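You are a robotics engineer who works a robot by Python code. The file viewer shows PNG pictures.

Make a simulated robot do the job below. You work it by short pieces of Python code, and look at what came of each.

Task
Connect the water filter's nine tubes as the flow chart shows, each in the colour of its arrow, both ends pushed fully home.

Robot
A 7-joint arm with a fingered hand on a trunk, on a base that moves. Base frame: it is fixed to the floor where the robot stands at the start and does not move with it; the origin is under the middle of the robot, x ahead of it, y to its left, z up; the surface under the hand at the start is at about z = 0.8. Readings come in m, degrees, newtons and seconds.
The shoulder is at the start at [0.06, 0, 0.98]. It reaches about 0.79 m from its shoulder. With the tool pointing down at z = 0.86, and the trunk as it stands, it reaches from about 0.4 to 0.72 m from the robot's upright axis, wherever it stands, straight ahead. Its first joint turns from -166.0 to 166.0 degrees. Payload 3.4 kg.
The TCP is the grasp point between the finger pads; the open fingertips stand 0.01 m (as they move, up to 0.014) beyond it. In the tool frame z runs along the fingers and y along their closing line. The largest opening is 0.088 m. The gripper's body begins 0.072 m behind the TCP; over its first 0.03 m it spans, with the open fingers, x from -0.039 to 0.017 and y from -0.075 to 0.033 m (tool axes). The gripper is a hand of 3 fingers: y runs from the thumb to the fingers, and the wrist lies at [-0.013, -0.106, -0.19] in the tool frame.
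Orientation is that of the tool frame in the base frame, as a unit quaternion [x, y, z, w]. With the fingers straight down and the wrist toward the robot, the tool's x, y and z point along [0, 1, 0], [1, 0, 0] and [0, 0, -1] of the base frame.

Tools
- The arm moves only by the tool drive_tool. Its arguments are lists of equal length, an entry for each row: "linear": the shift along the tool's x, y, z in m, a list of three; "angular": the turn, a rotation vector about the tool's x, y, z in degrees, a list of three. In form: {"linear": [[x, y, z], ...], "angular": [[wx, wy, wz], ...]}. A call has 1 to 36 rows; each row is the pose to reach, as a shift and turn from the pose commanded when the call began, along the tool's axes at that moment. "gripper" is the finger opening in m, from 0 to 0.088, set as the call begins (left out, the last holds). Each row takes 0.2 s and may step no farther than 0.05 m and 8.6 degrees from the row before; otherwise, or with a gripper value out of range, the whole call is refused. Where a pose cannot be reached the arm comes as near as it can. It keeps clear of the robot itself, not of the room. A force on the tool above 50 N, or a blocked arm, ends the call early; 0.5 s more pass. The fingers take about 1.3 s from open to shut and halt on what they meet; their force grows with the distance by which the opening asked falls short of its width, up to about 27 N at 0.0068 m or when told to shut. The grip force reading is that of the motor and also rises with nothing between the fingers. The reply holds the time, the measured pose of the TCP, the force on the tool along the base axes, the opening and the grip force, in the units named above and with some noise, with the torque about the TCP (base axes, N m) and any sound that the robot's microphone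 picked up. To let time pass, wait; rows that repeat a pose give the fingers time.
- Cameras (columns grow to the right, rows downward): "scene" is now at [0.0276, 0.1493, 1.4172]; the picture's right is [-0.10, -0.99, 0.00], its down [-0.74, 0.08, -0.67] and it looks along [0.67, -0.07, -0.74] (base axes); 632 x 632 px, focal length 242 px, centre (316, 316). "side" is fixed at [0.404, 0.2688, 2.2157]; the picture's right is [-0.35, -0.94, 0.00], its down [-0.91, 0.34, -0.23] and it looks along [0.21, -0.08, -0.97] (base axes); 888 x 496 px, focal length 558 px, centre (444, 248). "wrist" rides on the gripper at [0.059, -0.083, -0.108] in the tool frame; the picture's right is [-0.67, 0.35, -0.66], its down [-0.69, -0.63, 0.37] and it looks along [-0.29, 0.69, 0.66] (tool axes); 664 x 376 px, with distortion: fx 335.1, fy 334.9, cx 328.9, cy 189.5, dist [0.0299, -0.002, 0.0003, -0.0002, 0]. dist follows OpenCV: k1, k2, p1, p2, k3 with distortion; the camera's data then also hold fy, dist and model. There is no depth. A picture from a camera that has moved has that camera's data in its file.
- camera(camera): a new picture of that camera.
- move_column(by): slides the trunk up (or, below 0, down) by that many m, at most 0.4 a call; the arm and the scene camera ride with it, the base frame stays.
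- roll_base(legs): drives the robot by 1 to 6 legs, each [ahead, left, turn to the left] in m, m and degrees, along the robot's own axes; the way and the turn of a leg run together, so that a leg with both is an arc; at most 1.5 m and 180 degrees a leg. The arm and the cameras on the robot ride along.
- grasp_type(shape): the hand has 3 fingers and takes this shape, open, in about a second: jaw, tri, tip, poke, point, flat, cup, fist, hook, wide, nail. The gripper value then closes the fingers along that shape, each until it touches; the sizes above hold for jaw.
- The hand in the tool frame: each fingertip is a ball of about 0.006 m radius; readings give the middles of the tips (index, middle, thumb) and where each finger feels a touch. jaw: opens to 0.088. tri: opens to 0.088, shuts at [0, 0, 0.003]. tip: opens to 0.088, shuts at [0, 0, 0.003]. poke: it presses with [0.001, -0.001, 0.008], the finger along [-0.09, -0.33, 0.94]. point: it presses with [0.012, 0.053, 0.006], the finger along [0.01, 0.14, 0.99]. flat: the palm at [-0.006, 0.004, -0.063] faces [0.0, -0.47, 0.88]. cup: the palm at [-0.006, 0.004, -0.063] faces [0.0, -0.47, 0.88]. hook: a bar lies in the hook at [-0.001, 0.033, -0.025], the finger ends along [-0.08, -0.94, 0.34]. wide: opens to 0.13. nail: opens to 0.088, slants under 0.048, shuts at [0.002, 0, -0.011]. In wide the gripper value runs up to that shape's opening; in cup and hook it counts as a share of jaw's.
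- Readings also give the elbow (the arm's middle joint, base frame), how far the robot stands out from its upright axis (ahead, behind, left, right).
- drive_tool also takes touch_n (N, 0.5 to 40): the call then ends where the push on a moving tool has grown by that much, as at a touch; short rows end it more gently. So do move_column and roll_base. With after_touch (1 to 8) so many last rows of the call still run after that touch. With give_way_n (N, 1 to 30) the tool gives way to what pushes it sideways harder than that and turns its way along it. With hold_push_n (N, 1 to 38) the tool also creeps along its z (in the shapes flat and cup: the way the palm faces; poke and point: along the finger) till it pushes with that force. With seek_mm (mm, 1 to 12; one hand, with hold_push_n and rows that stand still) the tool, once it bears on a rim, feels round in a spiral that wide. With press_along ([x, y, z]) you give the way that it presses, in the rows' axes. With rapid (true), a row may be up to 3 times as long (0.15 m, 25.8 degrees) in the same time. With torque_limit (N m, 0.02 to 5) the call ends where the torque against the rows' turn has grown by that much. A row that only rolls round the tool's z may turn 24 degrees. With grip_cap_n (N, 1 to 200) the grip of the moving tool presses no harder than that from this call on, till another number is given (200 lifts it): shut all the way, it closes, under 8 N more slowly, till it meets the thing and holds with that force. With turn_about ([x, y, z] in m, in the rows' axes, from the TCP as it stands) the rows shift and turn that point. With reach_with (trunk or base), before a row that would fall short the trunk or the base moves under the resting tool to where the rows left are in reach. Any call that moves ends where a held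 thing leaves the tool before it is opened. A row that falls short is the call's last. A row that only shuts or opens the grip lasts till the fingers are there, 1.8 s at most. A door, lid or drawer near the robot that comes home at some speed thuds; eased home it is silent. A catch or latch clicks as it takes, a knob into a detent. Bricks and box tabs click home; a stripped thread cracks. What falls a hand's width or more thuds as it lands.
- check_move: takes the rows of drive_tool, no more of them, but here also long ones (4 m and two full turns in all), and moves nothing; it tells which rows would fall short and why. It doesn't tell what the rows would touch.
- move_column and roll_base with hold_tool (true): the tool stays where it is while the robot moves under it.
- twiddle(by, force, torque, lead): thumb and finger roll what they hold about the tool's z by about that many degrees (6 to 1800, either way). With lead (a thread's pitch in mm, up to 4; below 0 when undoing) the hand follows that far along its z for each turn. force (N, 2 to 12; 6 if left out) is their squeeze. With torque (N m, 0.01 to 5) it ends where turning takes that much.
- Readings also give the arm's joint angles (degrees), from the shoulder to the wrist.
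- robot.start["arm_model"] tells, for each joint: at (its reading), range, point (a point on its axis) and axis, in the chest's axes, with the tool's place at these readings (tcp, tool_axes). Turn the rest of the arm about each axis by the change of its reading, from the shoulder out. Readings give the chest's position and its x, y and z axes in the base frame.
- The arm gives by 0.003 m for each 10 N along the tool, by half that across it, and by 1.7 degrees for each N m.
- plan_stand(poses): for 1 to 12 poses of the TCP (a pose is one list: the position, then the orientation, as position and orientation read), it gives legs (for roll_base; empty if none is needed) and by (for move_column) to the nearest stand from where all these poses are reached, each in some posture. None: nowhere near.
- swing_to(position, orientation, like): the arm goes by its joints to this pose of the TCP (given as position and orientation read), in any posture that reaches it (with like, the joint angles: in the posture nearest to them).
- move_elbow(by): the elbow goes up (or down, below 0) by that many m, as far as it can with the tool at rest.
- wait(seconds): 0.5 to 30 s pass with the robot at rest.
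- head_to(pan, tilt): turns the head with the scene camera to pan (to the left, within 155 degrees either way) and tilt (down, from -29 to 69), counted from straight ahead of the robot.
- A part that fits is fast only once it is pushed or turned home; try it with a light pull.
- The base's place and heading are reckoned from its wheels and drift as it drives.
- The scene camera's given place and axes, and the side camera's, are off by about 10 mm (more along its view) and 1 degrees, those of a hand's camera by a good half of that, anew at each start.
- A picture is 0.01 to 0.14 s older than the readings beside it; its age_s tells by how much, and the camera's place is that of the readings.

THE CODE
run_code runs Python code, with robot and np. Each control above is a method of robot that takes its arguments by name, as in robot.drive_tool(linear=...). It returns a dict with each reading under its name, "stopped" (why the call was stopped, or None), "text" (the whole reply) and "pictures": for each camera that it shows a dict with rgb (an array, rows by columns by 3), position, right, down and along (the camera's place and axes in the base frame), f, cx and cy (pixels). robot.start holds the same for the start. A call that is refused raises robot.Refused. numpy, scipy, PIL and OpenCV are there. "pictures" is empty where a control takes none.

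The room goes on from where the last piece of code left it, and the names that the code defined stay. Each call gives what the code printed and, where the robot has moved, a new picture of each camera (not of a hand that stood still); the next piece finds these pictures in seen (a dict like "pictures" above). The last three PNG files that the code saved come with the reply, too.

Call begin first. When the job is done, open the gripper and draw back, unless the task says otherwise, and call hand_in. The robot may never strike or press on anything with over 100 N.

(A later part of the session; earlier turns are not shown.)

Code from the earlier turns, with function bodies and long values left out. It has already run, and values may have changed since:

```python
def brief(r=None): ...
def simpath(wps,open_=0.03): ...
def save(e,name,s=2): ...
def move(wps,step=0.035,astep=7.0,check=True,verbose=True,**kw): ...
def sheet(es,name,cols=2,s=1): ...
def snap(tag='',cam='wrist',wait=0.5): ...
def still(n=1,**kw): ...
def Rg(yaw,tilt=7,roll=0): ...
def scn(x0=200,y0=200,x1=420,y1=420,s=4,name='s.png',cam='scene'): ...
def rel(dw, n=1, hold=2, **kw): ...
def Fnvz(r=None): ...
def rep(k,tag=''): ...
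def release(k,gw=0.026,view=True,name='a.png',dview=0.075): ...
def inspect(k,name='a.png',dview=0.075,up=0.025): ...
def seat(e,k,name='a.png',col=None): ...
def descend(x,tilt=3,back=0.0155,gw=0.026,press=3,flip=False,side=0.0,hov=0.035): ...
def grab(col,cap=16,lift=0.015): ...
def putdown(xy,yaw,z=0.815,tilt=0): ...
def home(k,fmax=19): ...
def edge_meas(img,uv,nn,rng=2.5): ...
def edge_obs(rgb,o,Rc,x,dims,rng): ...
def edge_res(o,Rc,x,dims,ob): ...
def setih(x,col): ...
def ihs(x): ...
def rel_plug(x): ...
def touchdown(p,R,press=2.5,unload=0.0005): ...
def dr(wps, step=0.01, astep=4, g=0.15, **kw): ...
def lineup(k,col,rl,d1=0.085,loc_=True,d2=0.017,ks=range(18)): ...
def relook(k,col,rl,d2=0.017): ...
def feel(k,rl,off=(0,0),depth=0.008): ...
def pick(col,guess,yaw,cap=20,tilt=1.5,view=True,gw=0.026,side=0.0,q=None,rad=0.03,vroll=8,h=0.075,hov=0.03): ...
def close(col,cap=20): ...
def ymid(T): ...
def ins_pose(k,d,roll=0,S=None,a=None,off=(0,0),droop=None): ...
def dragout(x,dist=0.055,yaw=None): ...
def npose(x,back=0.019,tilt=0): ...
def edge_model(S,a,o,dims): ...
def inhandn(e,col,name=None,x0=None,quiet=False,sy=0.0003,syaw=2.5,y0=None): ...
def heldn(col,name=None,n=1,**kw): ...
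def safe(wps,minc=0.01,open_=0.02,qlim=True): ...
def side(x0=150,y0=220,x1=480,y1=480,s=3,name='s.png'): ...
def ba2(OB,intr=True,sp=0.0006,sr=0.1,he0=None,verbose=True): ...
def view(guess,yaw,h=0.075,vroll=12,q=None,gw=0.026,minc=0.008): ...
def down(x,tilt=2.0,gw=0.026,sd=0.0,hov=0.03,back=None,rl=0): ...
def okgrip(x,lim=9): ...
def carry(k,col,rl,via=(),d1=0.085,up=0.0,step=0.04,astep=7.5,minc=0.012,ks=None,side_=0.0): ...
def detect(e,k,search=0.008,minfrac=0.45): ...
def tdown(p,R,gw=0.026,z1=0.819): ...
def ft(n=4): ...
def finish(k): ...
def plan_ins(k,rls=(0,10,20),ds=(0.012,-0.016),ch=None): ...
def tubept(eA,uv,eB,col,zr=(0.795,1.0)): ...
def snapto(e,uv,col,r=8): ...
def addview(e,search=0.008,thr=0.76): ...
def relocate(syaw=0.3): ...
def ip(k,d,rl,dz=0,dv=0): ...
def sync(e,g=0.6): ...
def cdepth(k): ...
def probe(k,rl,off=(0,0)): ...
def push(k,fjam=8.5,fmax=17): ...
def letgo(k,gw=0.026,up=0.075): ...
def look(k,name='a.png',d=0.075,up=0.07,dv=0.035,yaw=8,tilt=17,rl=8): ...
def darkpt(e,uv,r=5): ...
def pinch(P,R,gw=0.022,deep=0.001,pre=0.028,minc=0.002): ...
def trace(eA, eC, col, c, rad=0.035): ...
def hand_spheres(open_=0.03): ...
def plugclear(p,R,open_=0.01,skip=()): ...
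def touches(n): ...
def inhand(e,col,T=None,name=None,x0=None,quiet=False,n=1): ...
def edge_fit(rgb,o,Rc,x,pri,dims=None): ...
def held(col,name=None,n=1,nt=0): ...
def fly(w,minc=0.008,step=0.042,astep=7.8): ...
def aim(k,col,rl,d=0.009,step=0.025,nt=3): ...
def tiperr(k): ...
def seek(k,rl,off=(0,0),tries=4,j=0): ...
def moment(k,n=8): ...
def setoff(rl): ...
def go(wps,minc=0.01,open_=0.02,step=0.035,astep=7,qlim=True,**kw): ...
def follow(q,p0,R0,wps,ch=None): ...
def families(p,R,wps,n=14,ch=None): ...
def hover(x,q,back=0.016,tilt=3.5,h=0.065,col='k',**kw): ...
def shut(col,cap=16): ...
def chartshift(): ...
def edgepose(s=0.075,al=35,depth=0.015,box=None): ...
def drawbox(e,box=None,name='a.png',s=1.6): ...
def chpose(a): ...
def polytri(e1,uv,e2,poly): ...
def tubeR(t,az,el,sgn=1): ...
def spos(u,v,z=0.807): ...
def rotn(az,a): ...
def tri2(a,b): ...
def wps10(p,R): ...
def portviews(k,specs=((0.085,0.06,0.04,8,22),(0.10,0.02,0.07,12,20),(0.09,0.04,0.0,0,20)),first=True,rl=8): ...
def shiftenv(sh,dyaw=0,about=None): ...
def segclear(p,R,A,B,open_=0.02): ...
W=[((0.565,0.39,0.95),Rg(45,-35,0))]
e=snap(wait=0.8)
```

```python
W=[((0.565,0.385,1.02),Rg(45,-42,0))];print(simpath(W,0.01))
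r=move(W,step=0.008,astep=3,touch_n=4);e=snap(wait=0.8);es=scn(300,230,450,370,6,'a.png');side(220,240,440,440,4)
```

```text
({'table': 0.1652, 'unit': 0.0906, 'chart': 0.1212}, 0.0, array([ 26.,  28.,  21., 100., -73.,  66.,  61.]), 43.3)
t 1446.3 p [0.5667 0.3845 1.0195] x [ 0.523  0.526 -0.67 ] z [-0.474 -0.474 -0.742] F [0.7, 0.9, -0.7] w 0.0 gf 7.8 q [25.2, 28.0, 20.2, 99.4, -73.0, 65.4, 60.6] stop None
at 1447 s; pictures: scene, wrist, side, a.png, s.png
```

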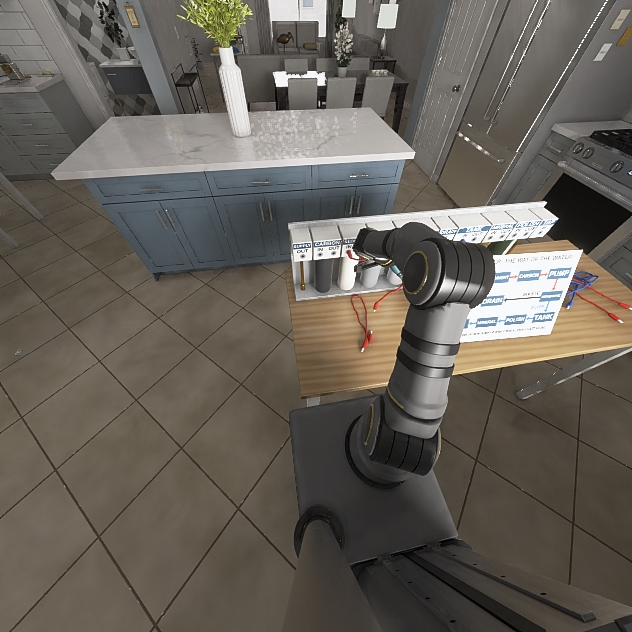

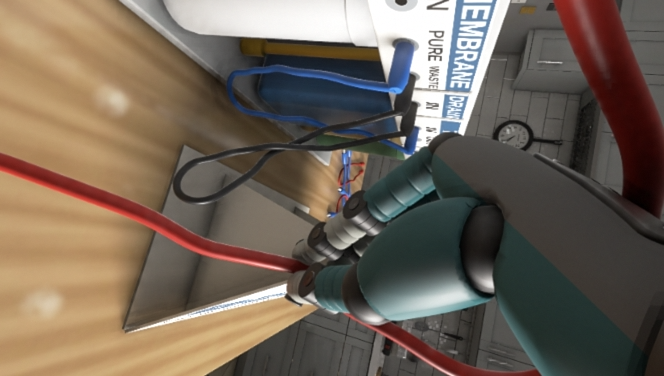

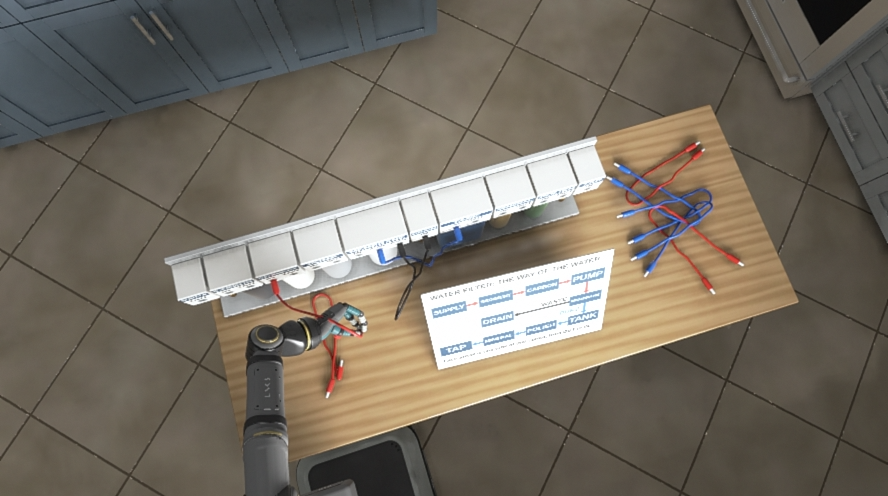

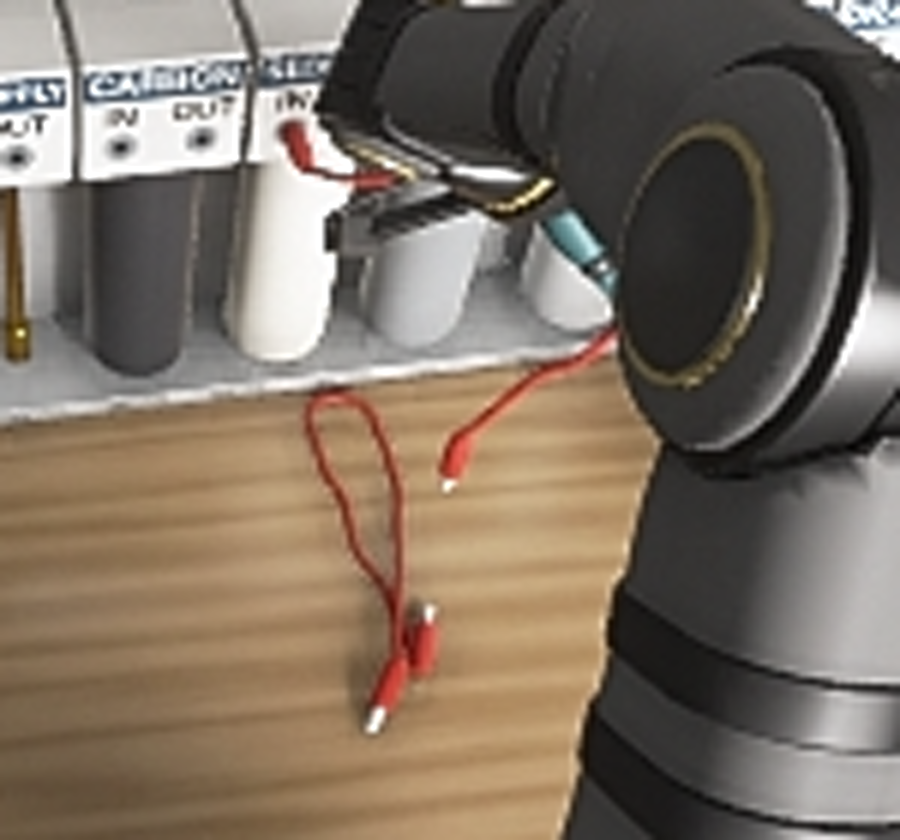

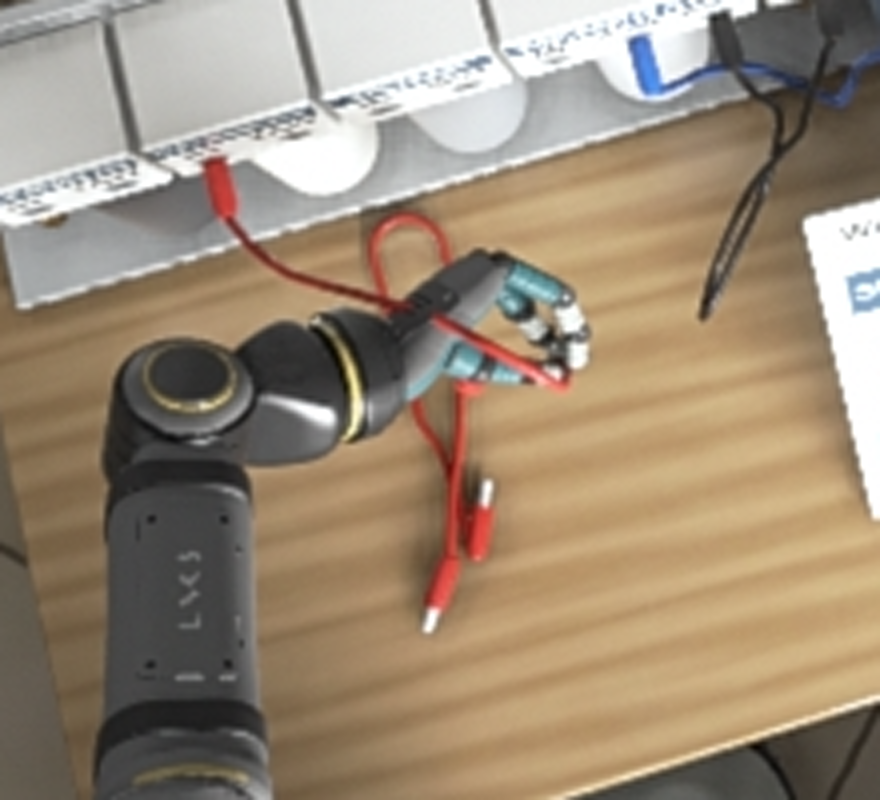

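```python
print(spos(215,315,0.8),spos(232,395,0.8),spos(247,470,0.8))
W=[((0.565,0.46,1.0),Rg(50,-32,3)),((0.56,0.585,0.94),Rg(62,-20,8))];print(simpath(W,0.01))
r=move(W,step=0.012,astep=3,touch_n=4);e=snap(wait=0.8);es=scn(270,230,420,370,6,'a.png');side(180,240,400,440,4)
```

```text
[0.752  0.7588 0.8   ] [0.5472 0.7709 0.8   ] [0.3674 0.7837 0.8   ]
({'table': 0.132, 'unit': 0.0919, 'chart': 0.1393}, 0.0, array([ 19.,  22.,  32., 118., -66.,  47.,  76.]), 28.7)
t 1456.4 p [0.5599 0.5848 0.939 ] x [ 0.4    0.851 -0.34 ] z [-0.272 -0.244 -0.931] F [0.2, 0.2, -0.6] w 0.0 gf 8.0 q [19.0, 22.6, 31.9, 118.2, -65.7, 47.3, 76.3] stop None
at 1458 s; pictures: scene, wrist, side, a.png, s.png
```

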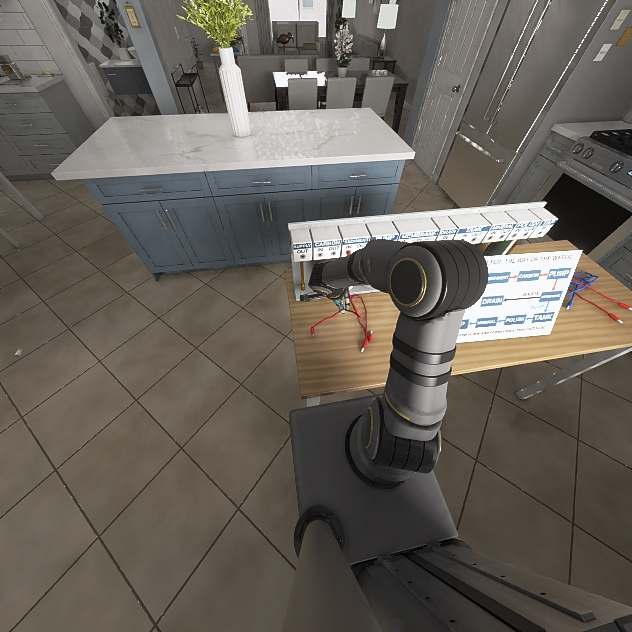

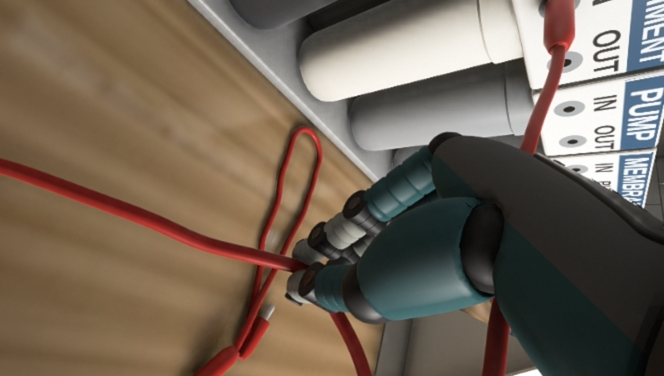

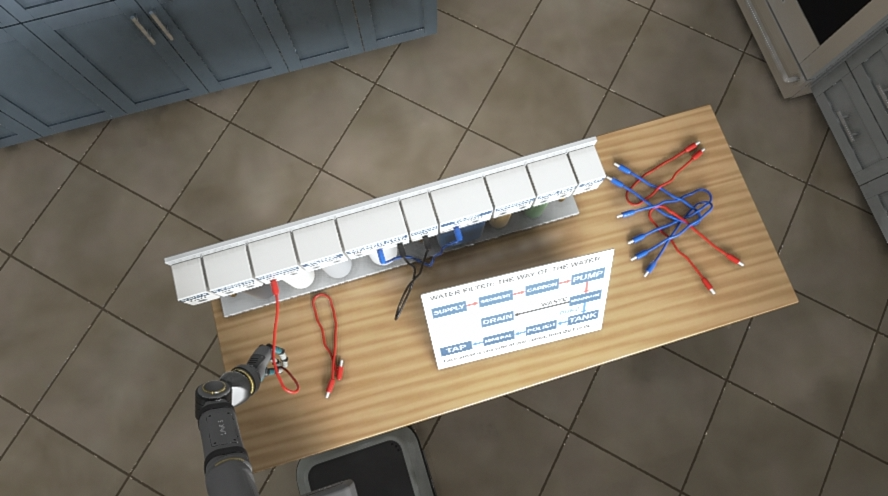

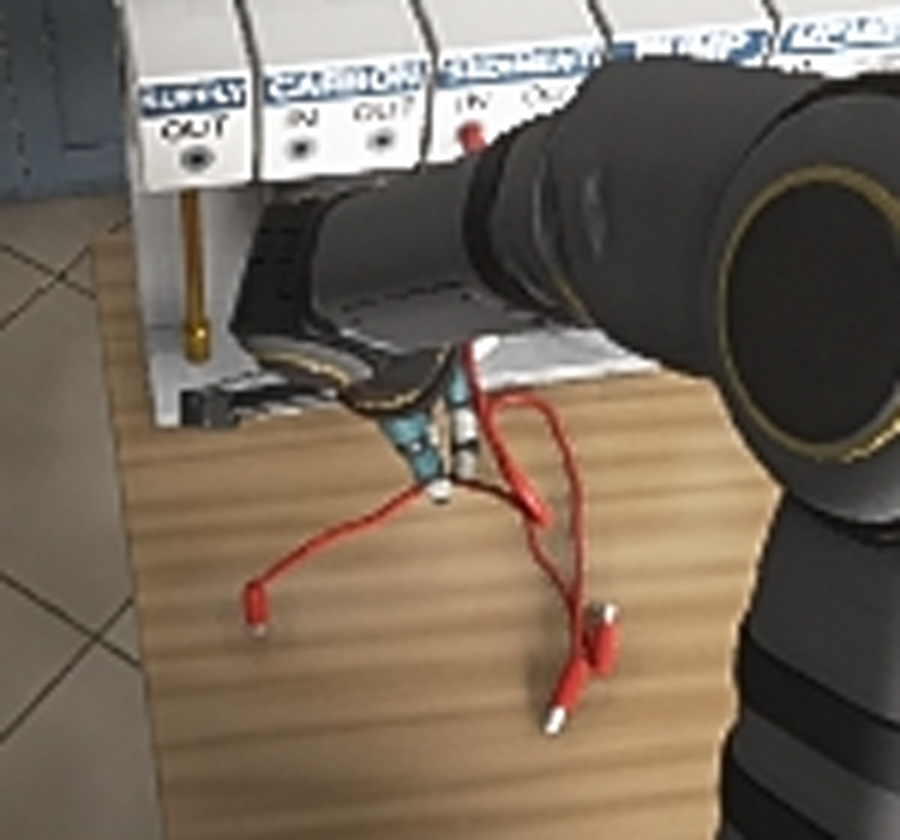

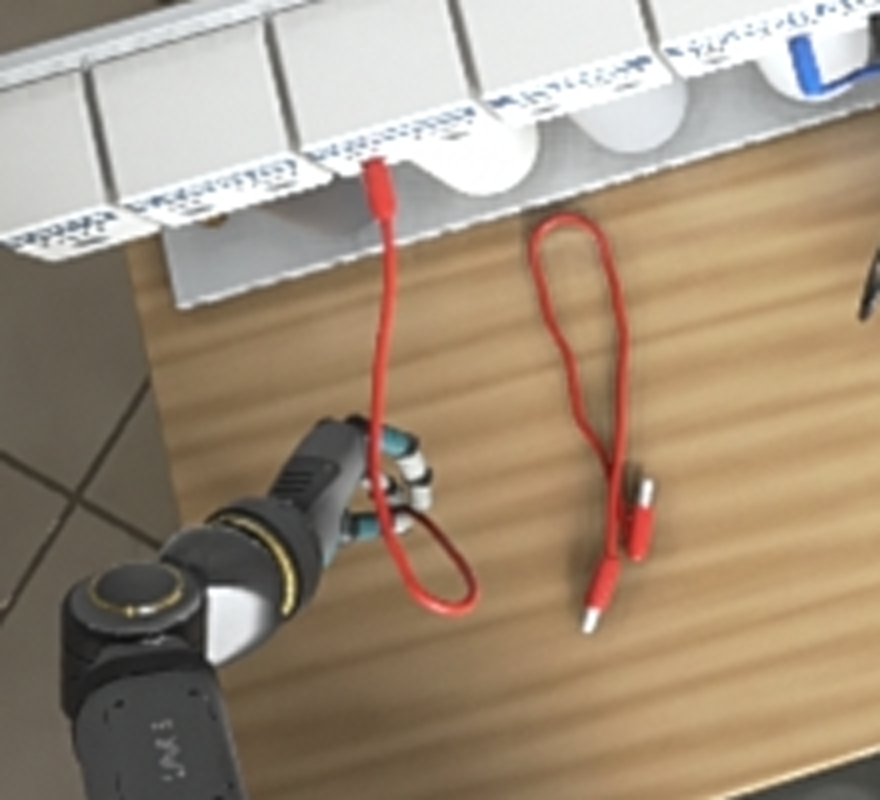

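```python
W=[((0.565,0.598,0.915),Rg(64,-18,8)),((0.57,0.572,0.87),Rg(68,-8,10)),((0.58,0.555,0.825),Rg(72,3,12))];print(simpath(W,0.01))
r=move(W,step=0.01,astep=3,touch_n=4);e=snap(wait=0.8);es=scn(270,230,420,370,6,'a.png');side(180,240,400,440,4)
```

```text
({'table': 0.0173, 'unit': 0.1002, 'chart': 0.2524}, 0.0, array([ 29.,  40.,  21., 116., -89.,  11.,  88.]), 26.6)
t 1463.3 p [0.5798 0.5551 0.8264] x [0.322 0.945 0.05 ] z [-0.185  0.114 -0.976] F [0.2, 0.0, -0.4] w 0.0 gf 8.1 q [29.9, 39.8, 23.0, 116.3, -87.0, 12.5, 86.0] stop None
at 1464 s; pictures: scene, wrist, side, a.png, s.png
```

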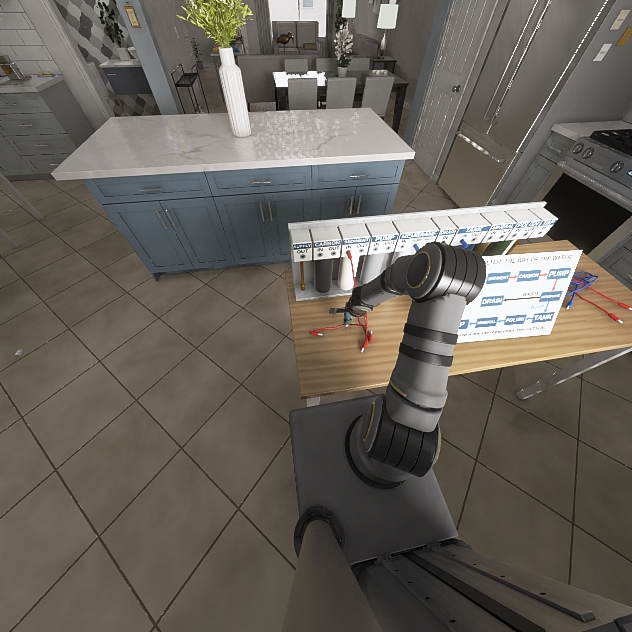

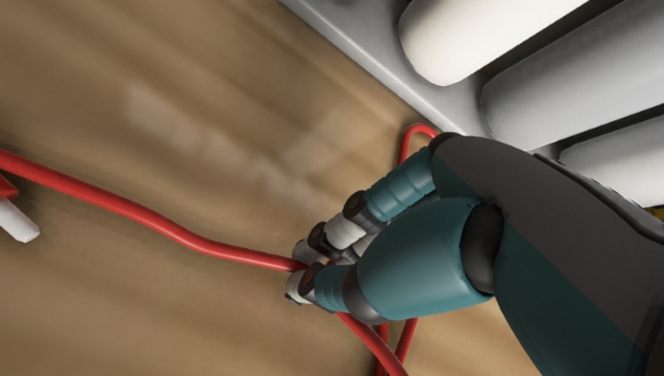

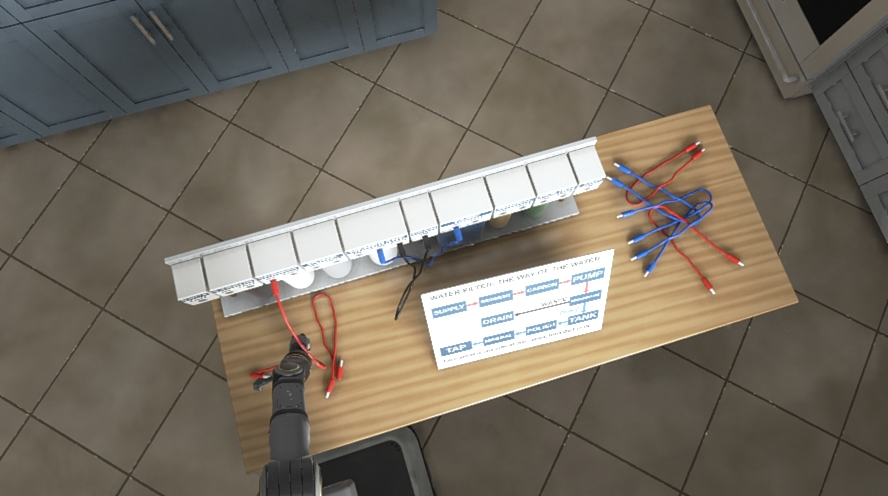

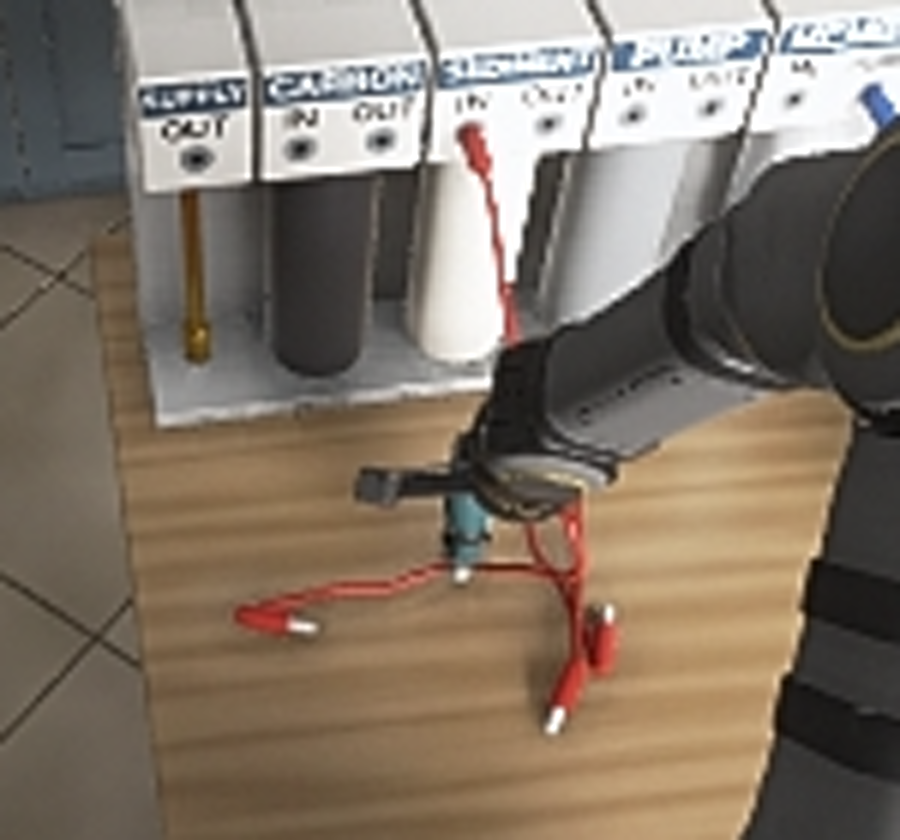

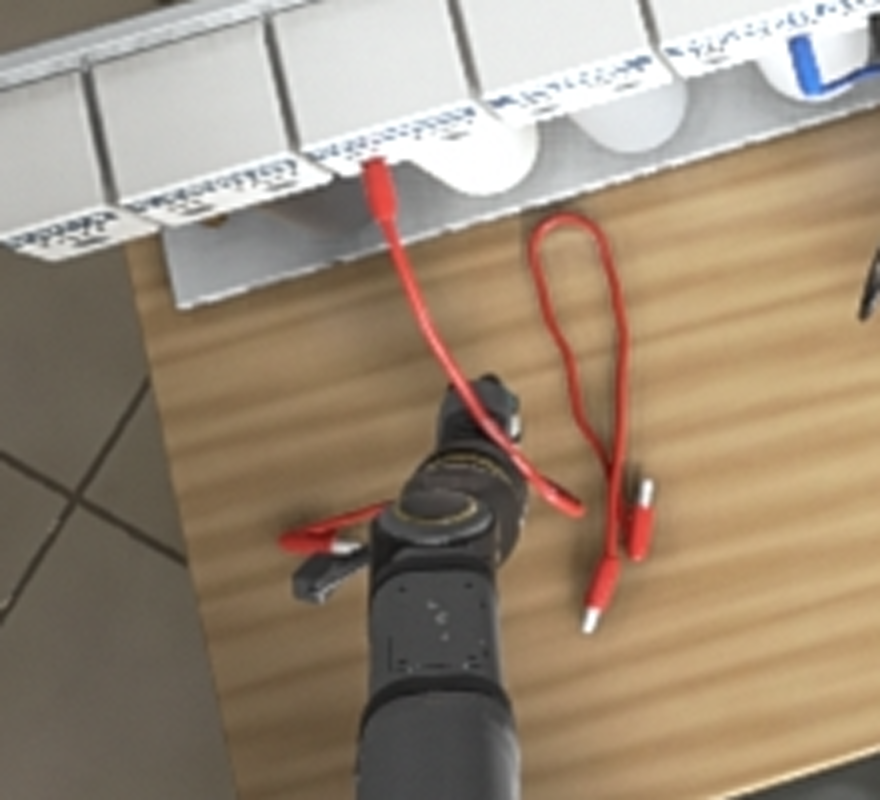

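```python
W=[((0.595,0.54,0.823),Rg(72,3,14)),((0.605,0.505,0.822),Rg(76,3,16))];print(simpath(W,0.01))
r=move(W,step=0.008,astep=3,touch_n=4);e=snap(wait=0.8);es=scn(270,230,420,370,6,'a.png');side(180,240,400,440,4)
```

```text
({'table': 0.0136, 'unit': 0.0676, 'chart': 0.1921}, 0.0, array([ 47.,  52.,  37., 102., -64.,  23.,  44.]), 37.1)
t 1466.9 p [0.6052 0.5051 0.8224] x [0.255 0.965 0.054] z [-0.252  0.121 -0.96 ] F [0.6, -0.1, 0.1] w 0.0 gf 8.8 q [47.3, 52.4, 37.8, 102.0, -64.9, 23.2, 44.7] stop None
at 1468 s; pictures: scene, wrist, side, a.png, s.png
```

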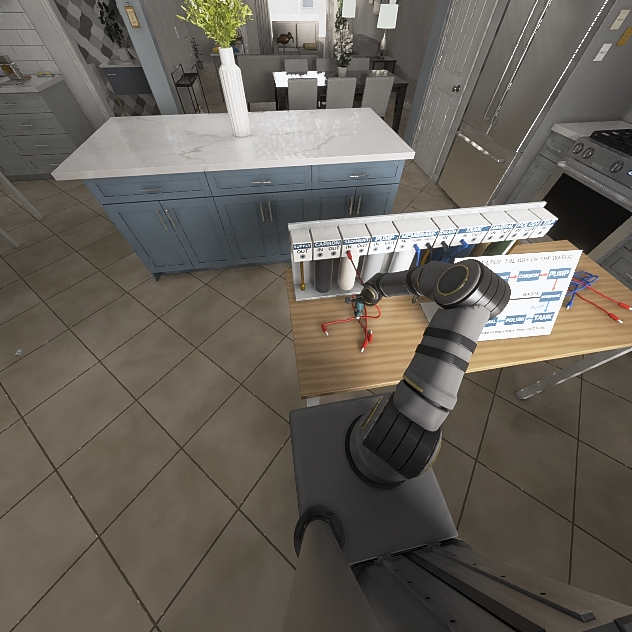

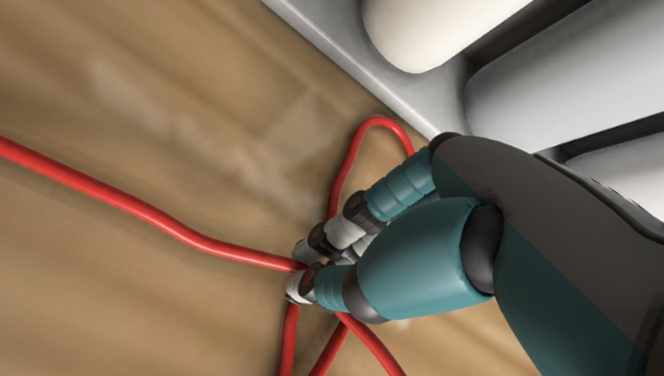

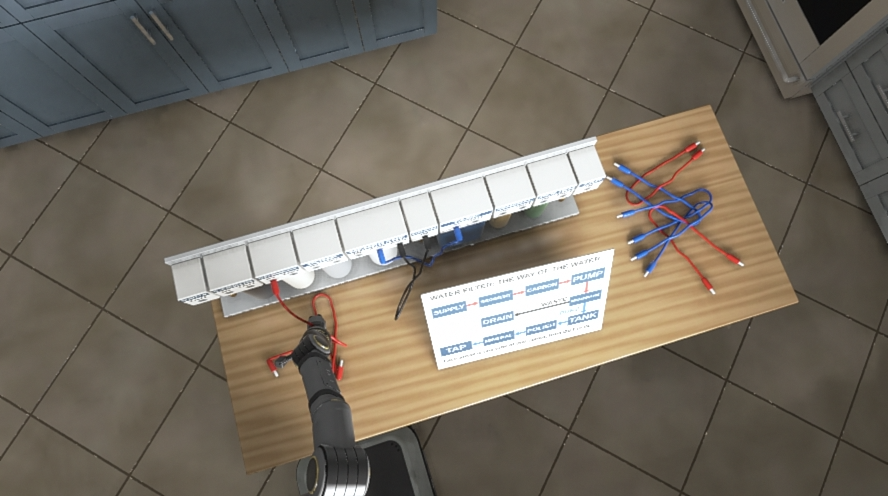

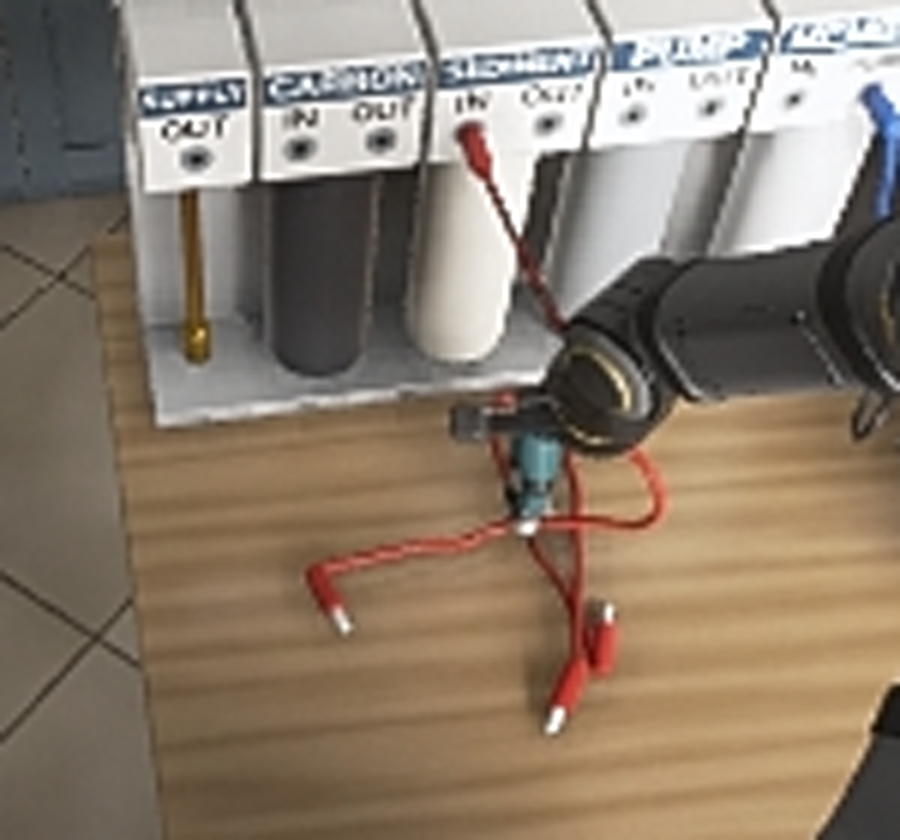

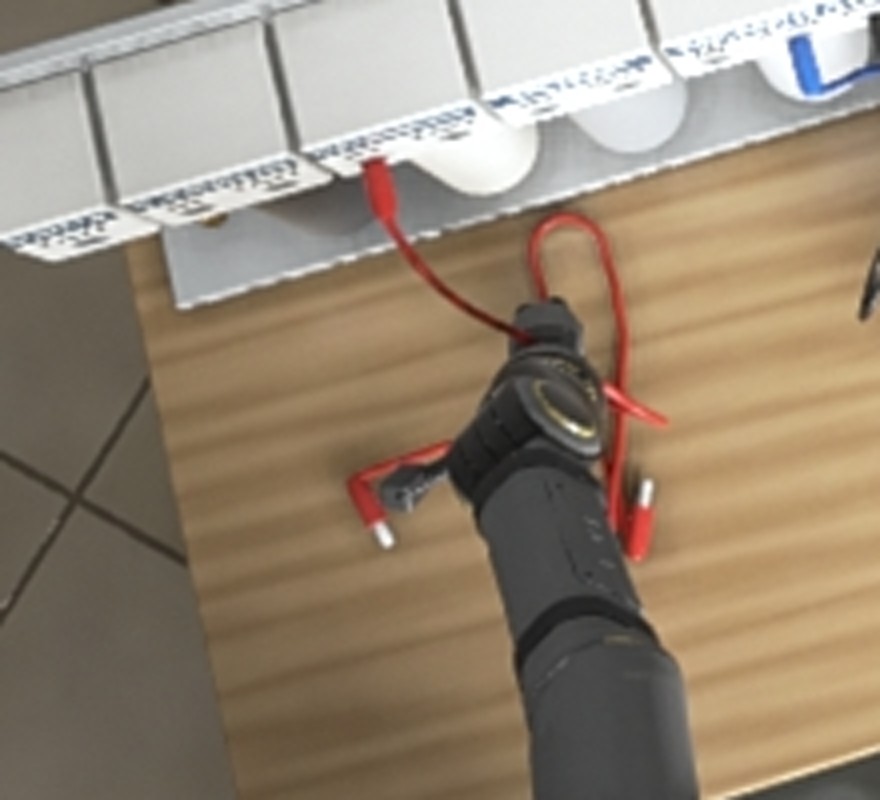

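```python
Rk=Rg(76,3,16)
W=[((0.60,0.515,0.895),Rk),((0.59,0.59,0.895),Rk)];print(simpath(W,0.01))
r=move(W,step=0.012,astep=3,touch_n=4);e=snap(wait=0.8);es=scn(270,230,420,370,6,'s.png')
W=[((0.59,0.59,0.872),Rk),((0.592,0.565,0.855),Rk),((0.595,0.535,0.822),Rk)]
r=move(W,step=0.008,astep=3,touch_n=4);e=snap(wait=0.8);es=scn(270,230,420,370,6,'a.png')
```

```text
({'table': 0.0383, 'unit': 0.0695, 'chart': 0.1975}, 0.0, array([ 44.,  37.,  47., 113., -59.,  29.,  54.]), 33.7)
t 1474.4 p [0.5895 0.5897 0.8961] x [0.255 0.965 0.055] z [-0.255  0.122 -0.959] F [-0.1, -0.2, 0.0] w 0.0 gf 8.2 q [44.8, 37.1, 46.9, 113.0, -57.9, 29.1, 53.1] stop None
t 1480.0 p [0.5937 0.5356 0.8213] x [0.256 0.966 0.045] z [-0.258  0.113 -0.959] F [0.6, 0.2, -0.1] w 0.0 gf 8.1 q [42.3, 48.5, 35.2, 107.2, -68.4, 21.4, 54.2] stop None
at 1481 s; pictures: scene, wrist, side, s.png, a.png
```

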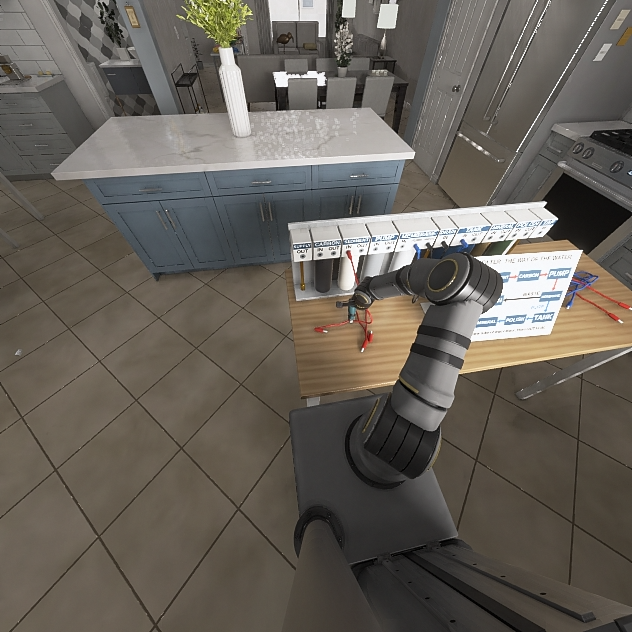

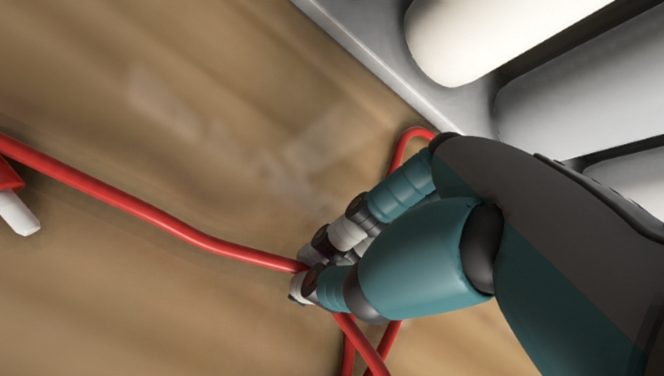

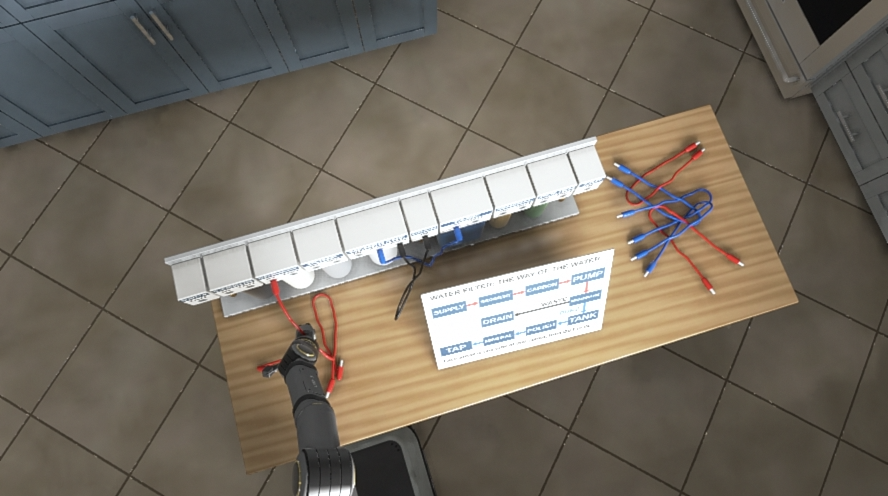

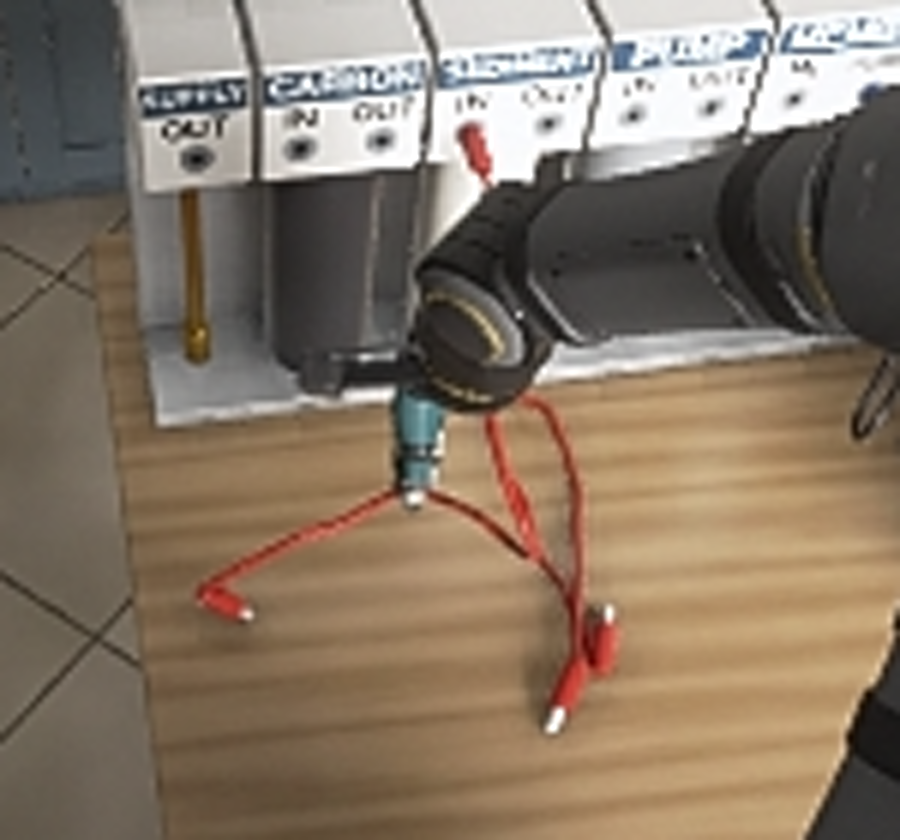

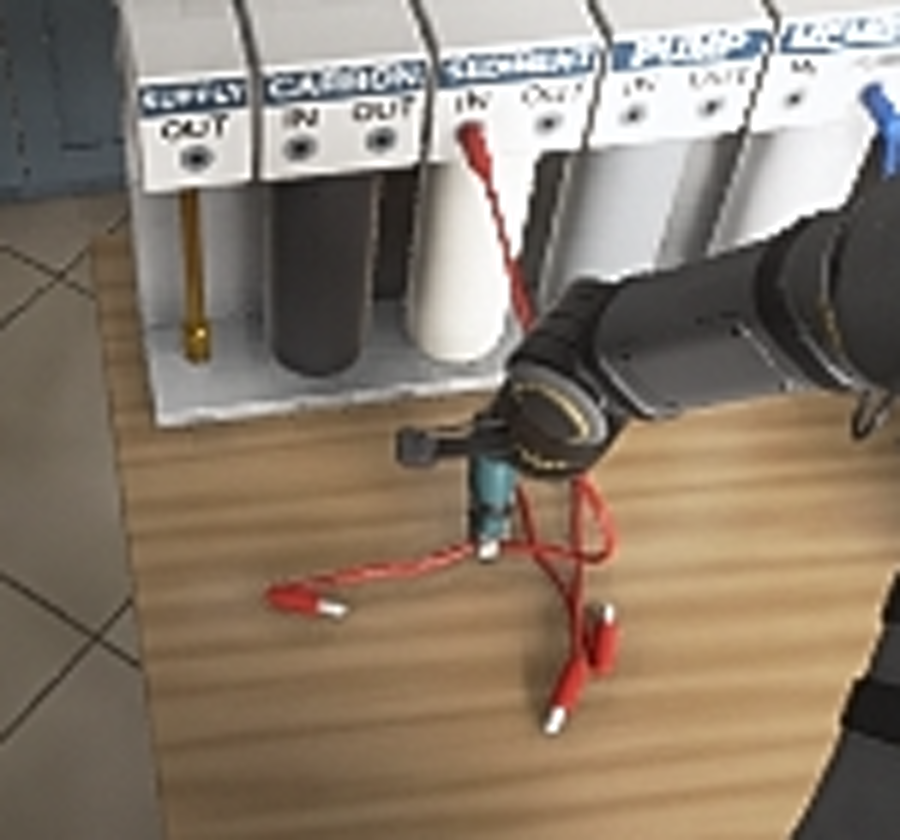

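```python
W=[((0.59,0.54,0.90),Rk),((0.585,0.56,0.945),Rk),((0.585,0.605,0.945),Rk)];print(simpath(W,0.01))
r=move(W,step=0.012,astep=3,touch_n=4);e=snap(wait=1.0);es=scn(270,230,420,370,6,'s.png')
W=[((0.585,0.605,0.925),Rk),((0.588,0.58,0.89),Rk),((0.592,0.555,0.855),Rk),((0.595,0.535,0.822),Rk)]
r=move(W,step=0.008,astep=3,touch_n=4);e=snap(wait=0.8);es=scn(270,230,420,370,6,'a.png')
```

```text
({'table': 0.0327, 'unit': 0.0814, 'chart': 0.2266}, 0.0, array([ 51.,  31.,  56., 114., -50.,  35.,  49.]), 32.8)
t 1488.3 p [0.5873 0.6027 0.9451] x [0.255 0.966 0.051] z [-0.255  0.118 -0.96 ] F [0.0, -0.6, 0.0] w 0.0 gf 7.9 q [50.5, 31.4, 56.1, 113.2, -49.7, 35.1, 48.1] stop None
t 1495.9 p [0.5943 0.5369 0.8223] x [0.253 0.966 0.051] z [-0.255  0.118 -0.96 ] F [0.4, 0.5, 1.1] w 0.0 gf 8.3 q [42.6, 48.4, 35.5, 107.4, -68.4, 21.1, 54.2] stop None
at 1497 s; pictures: scene, wrist, side, s.png, a.png
```

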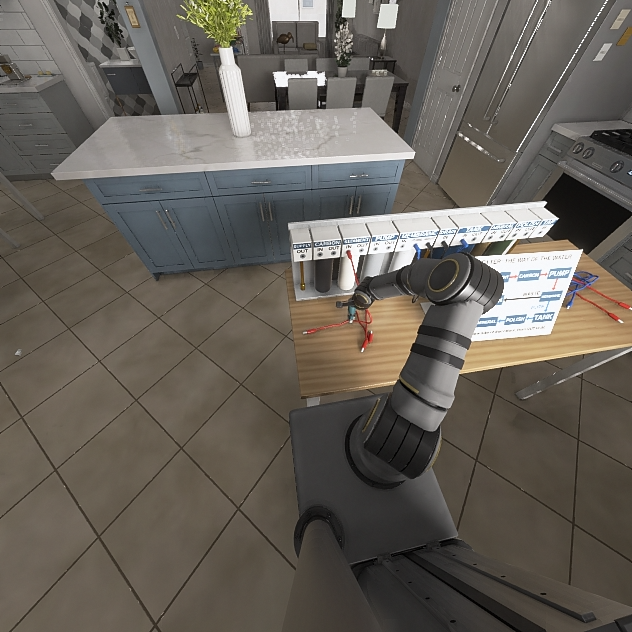

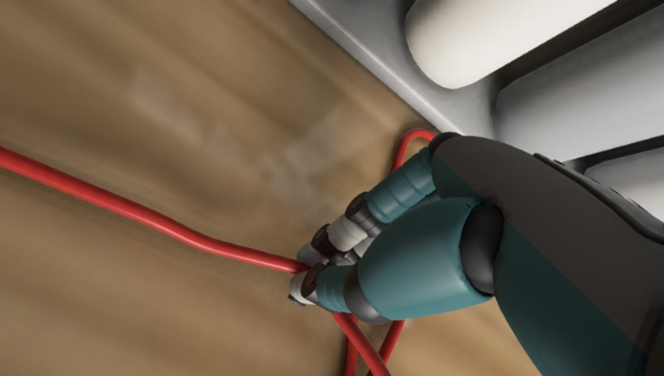

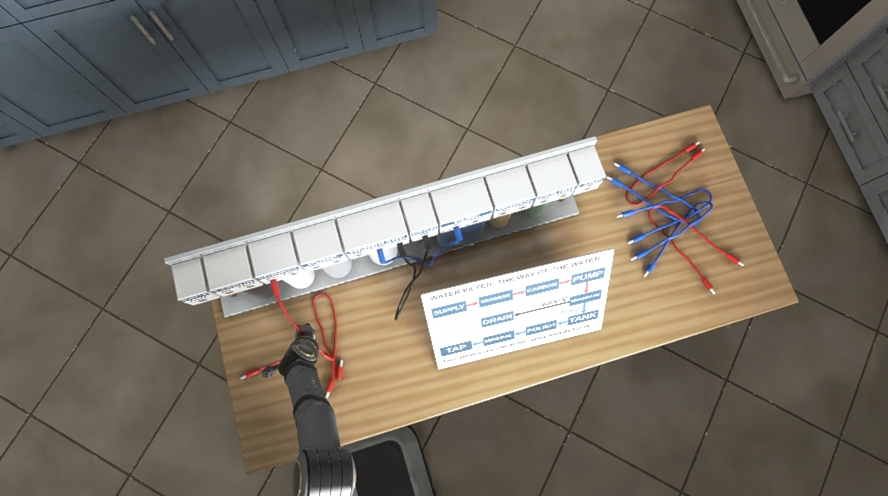

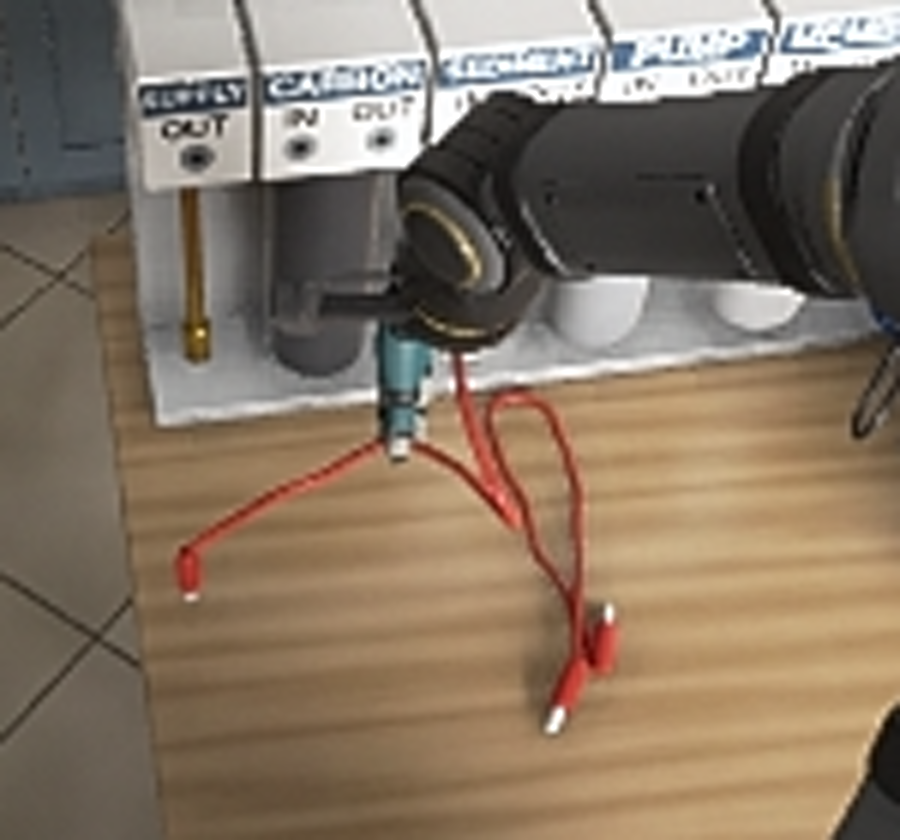

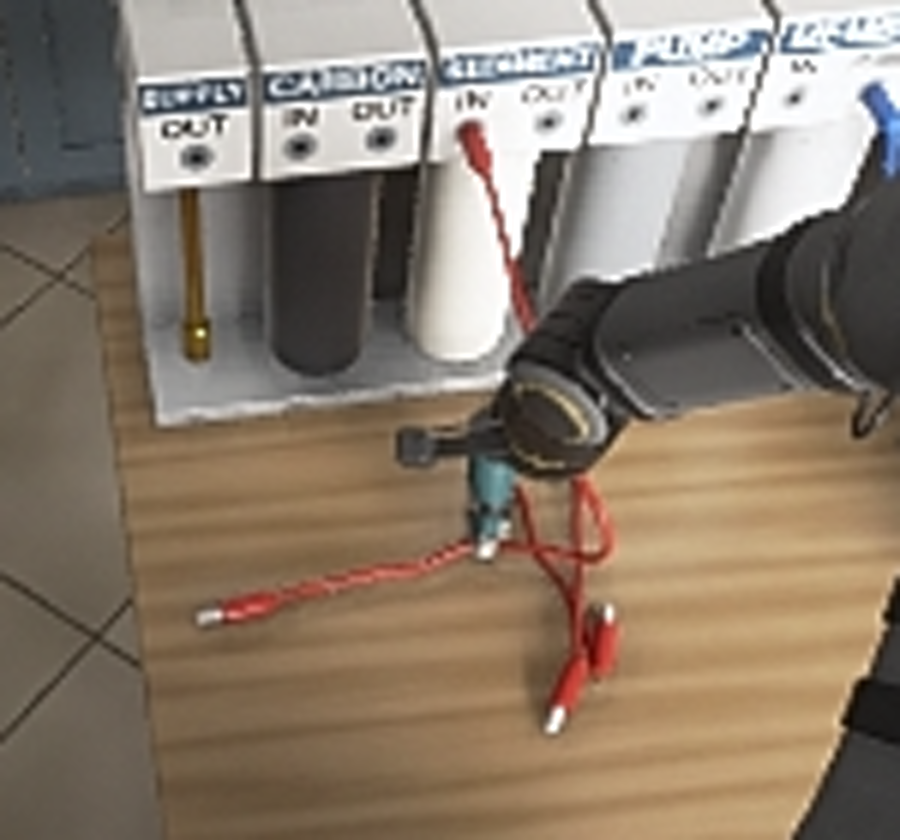

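```python
Rk2=Rg(76,0,2)
go(((0.595,0.535,0.822),Rk2),minc=0.003,open_=0.01,qlim=False,astep=4);still(3,gripper=0.055);e=snap(wait=0.5);es=scn(270,230,420,370,6,'s.png')
r=move([((0.592,0.545,0.86),Rk2)],step=0.006,touch_n=4);e2=snap(wait=0.8);es=scn(270,230,420,370,6,'a.png');sheet([e,e2],'b.png',1,1.3)
```

```text
t 1502.4 p [0.5928 0.5454 0.8591] x [ 0.24   0.971 -0.006] z [-0.038  0.003 -0.999] F [0.4, 0.0, 0.7] w 0.0539 gf 0.2 q [37.9, 35.8, 31.1, 121.5, -122.0, 17.1, 112.8] stop None
at 1503 s; pictures: scene, wrist, side, s.png, a.png, b.png
```

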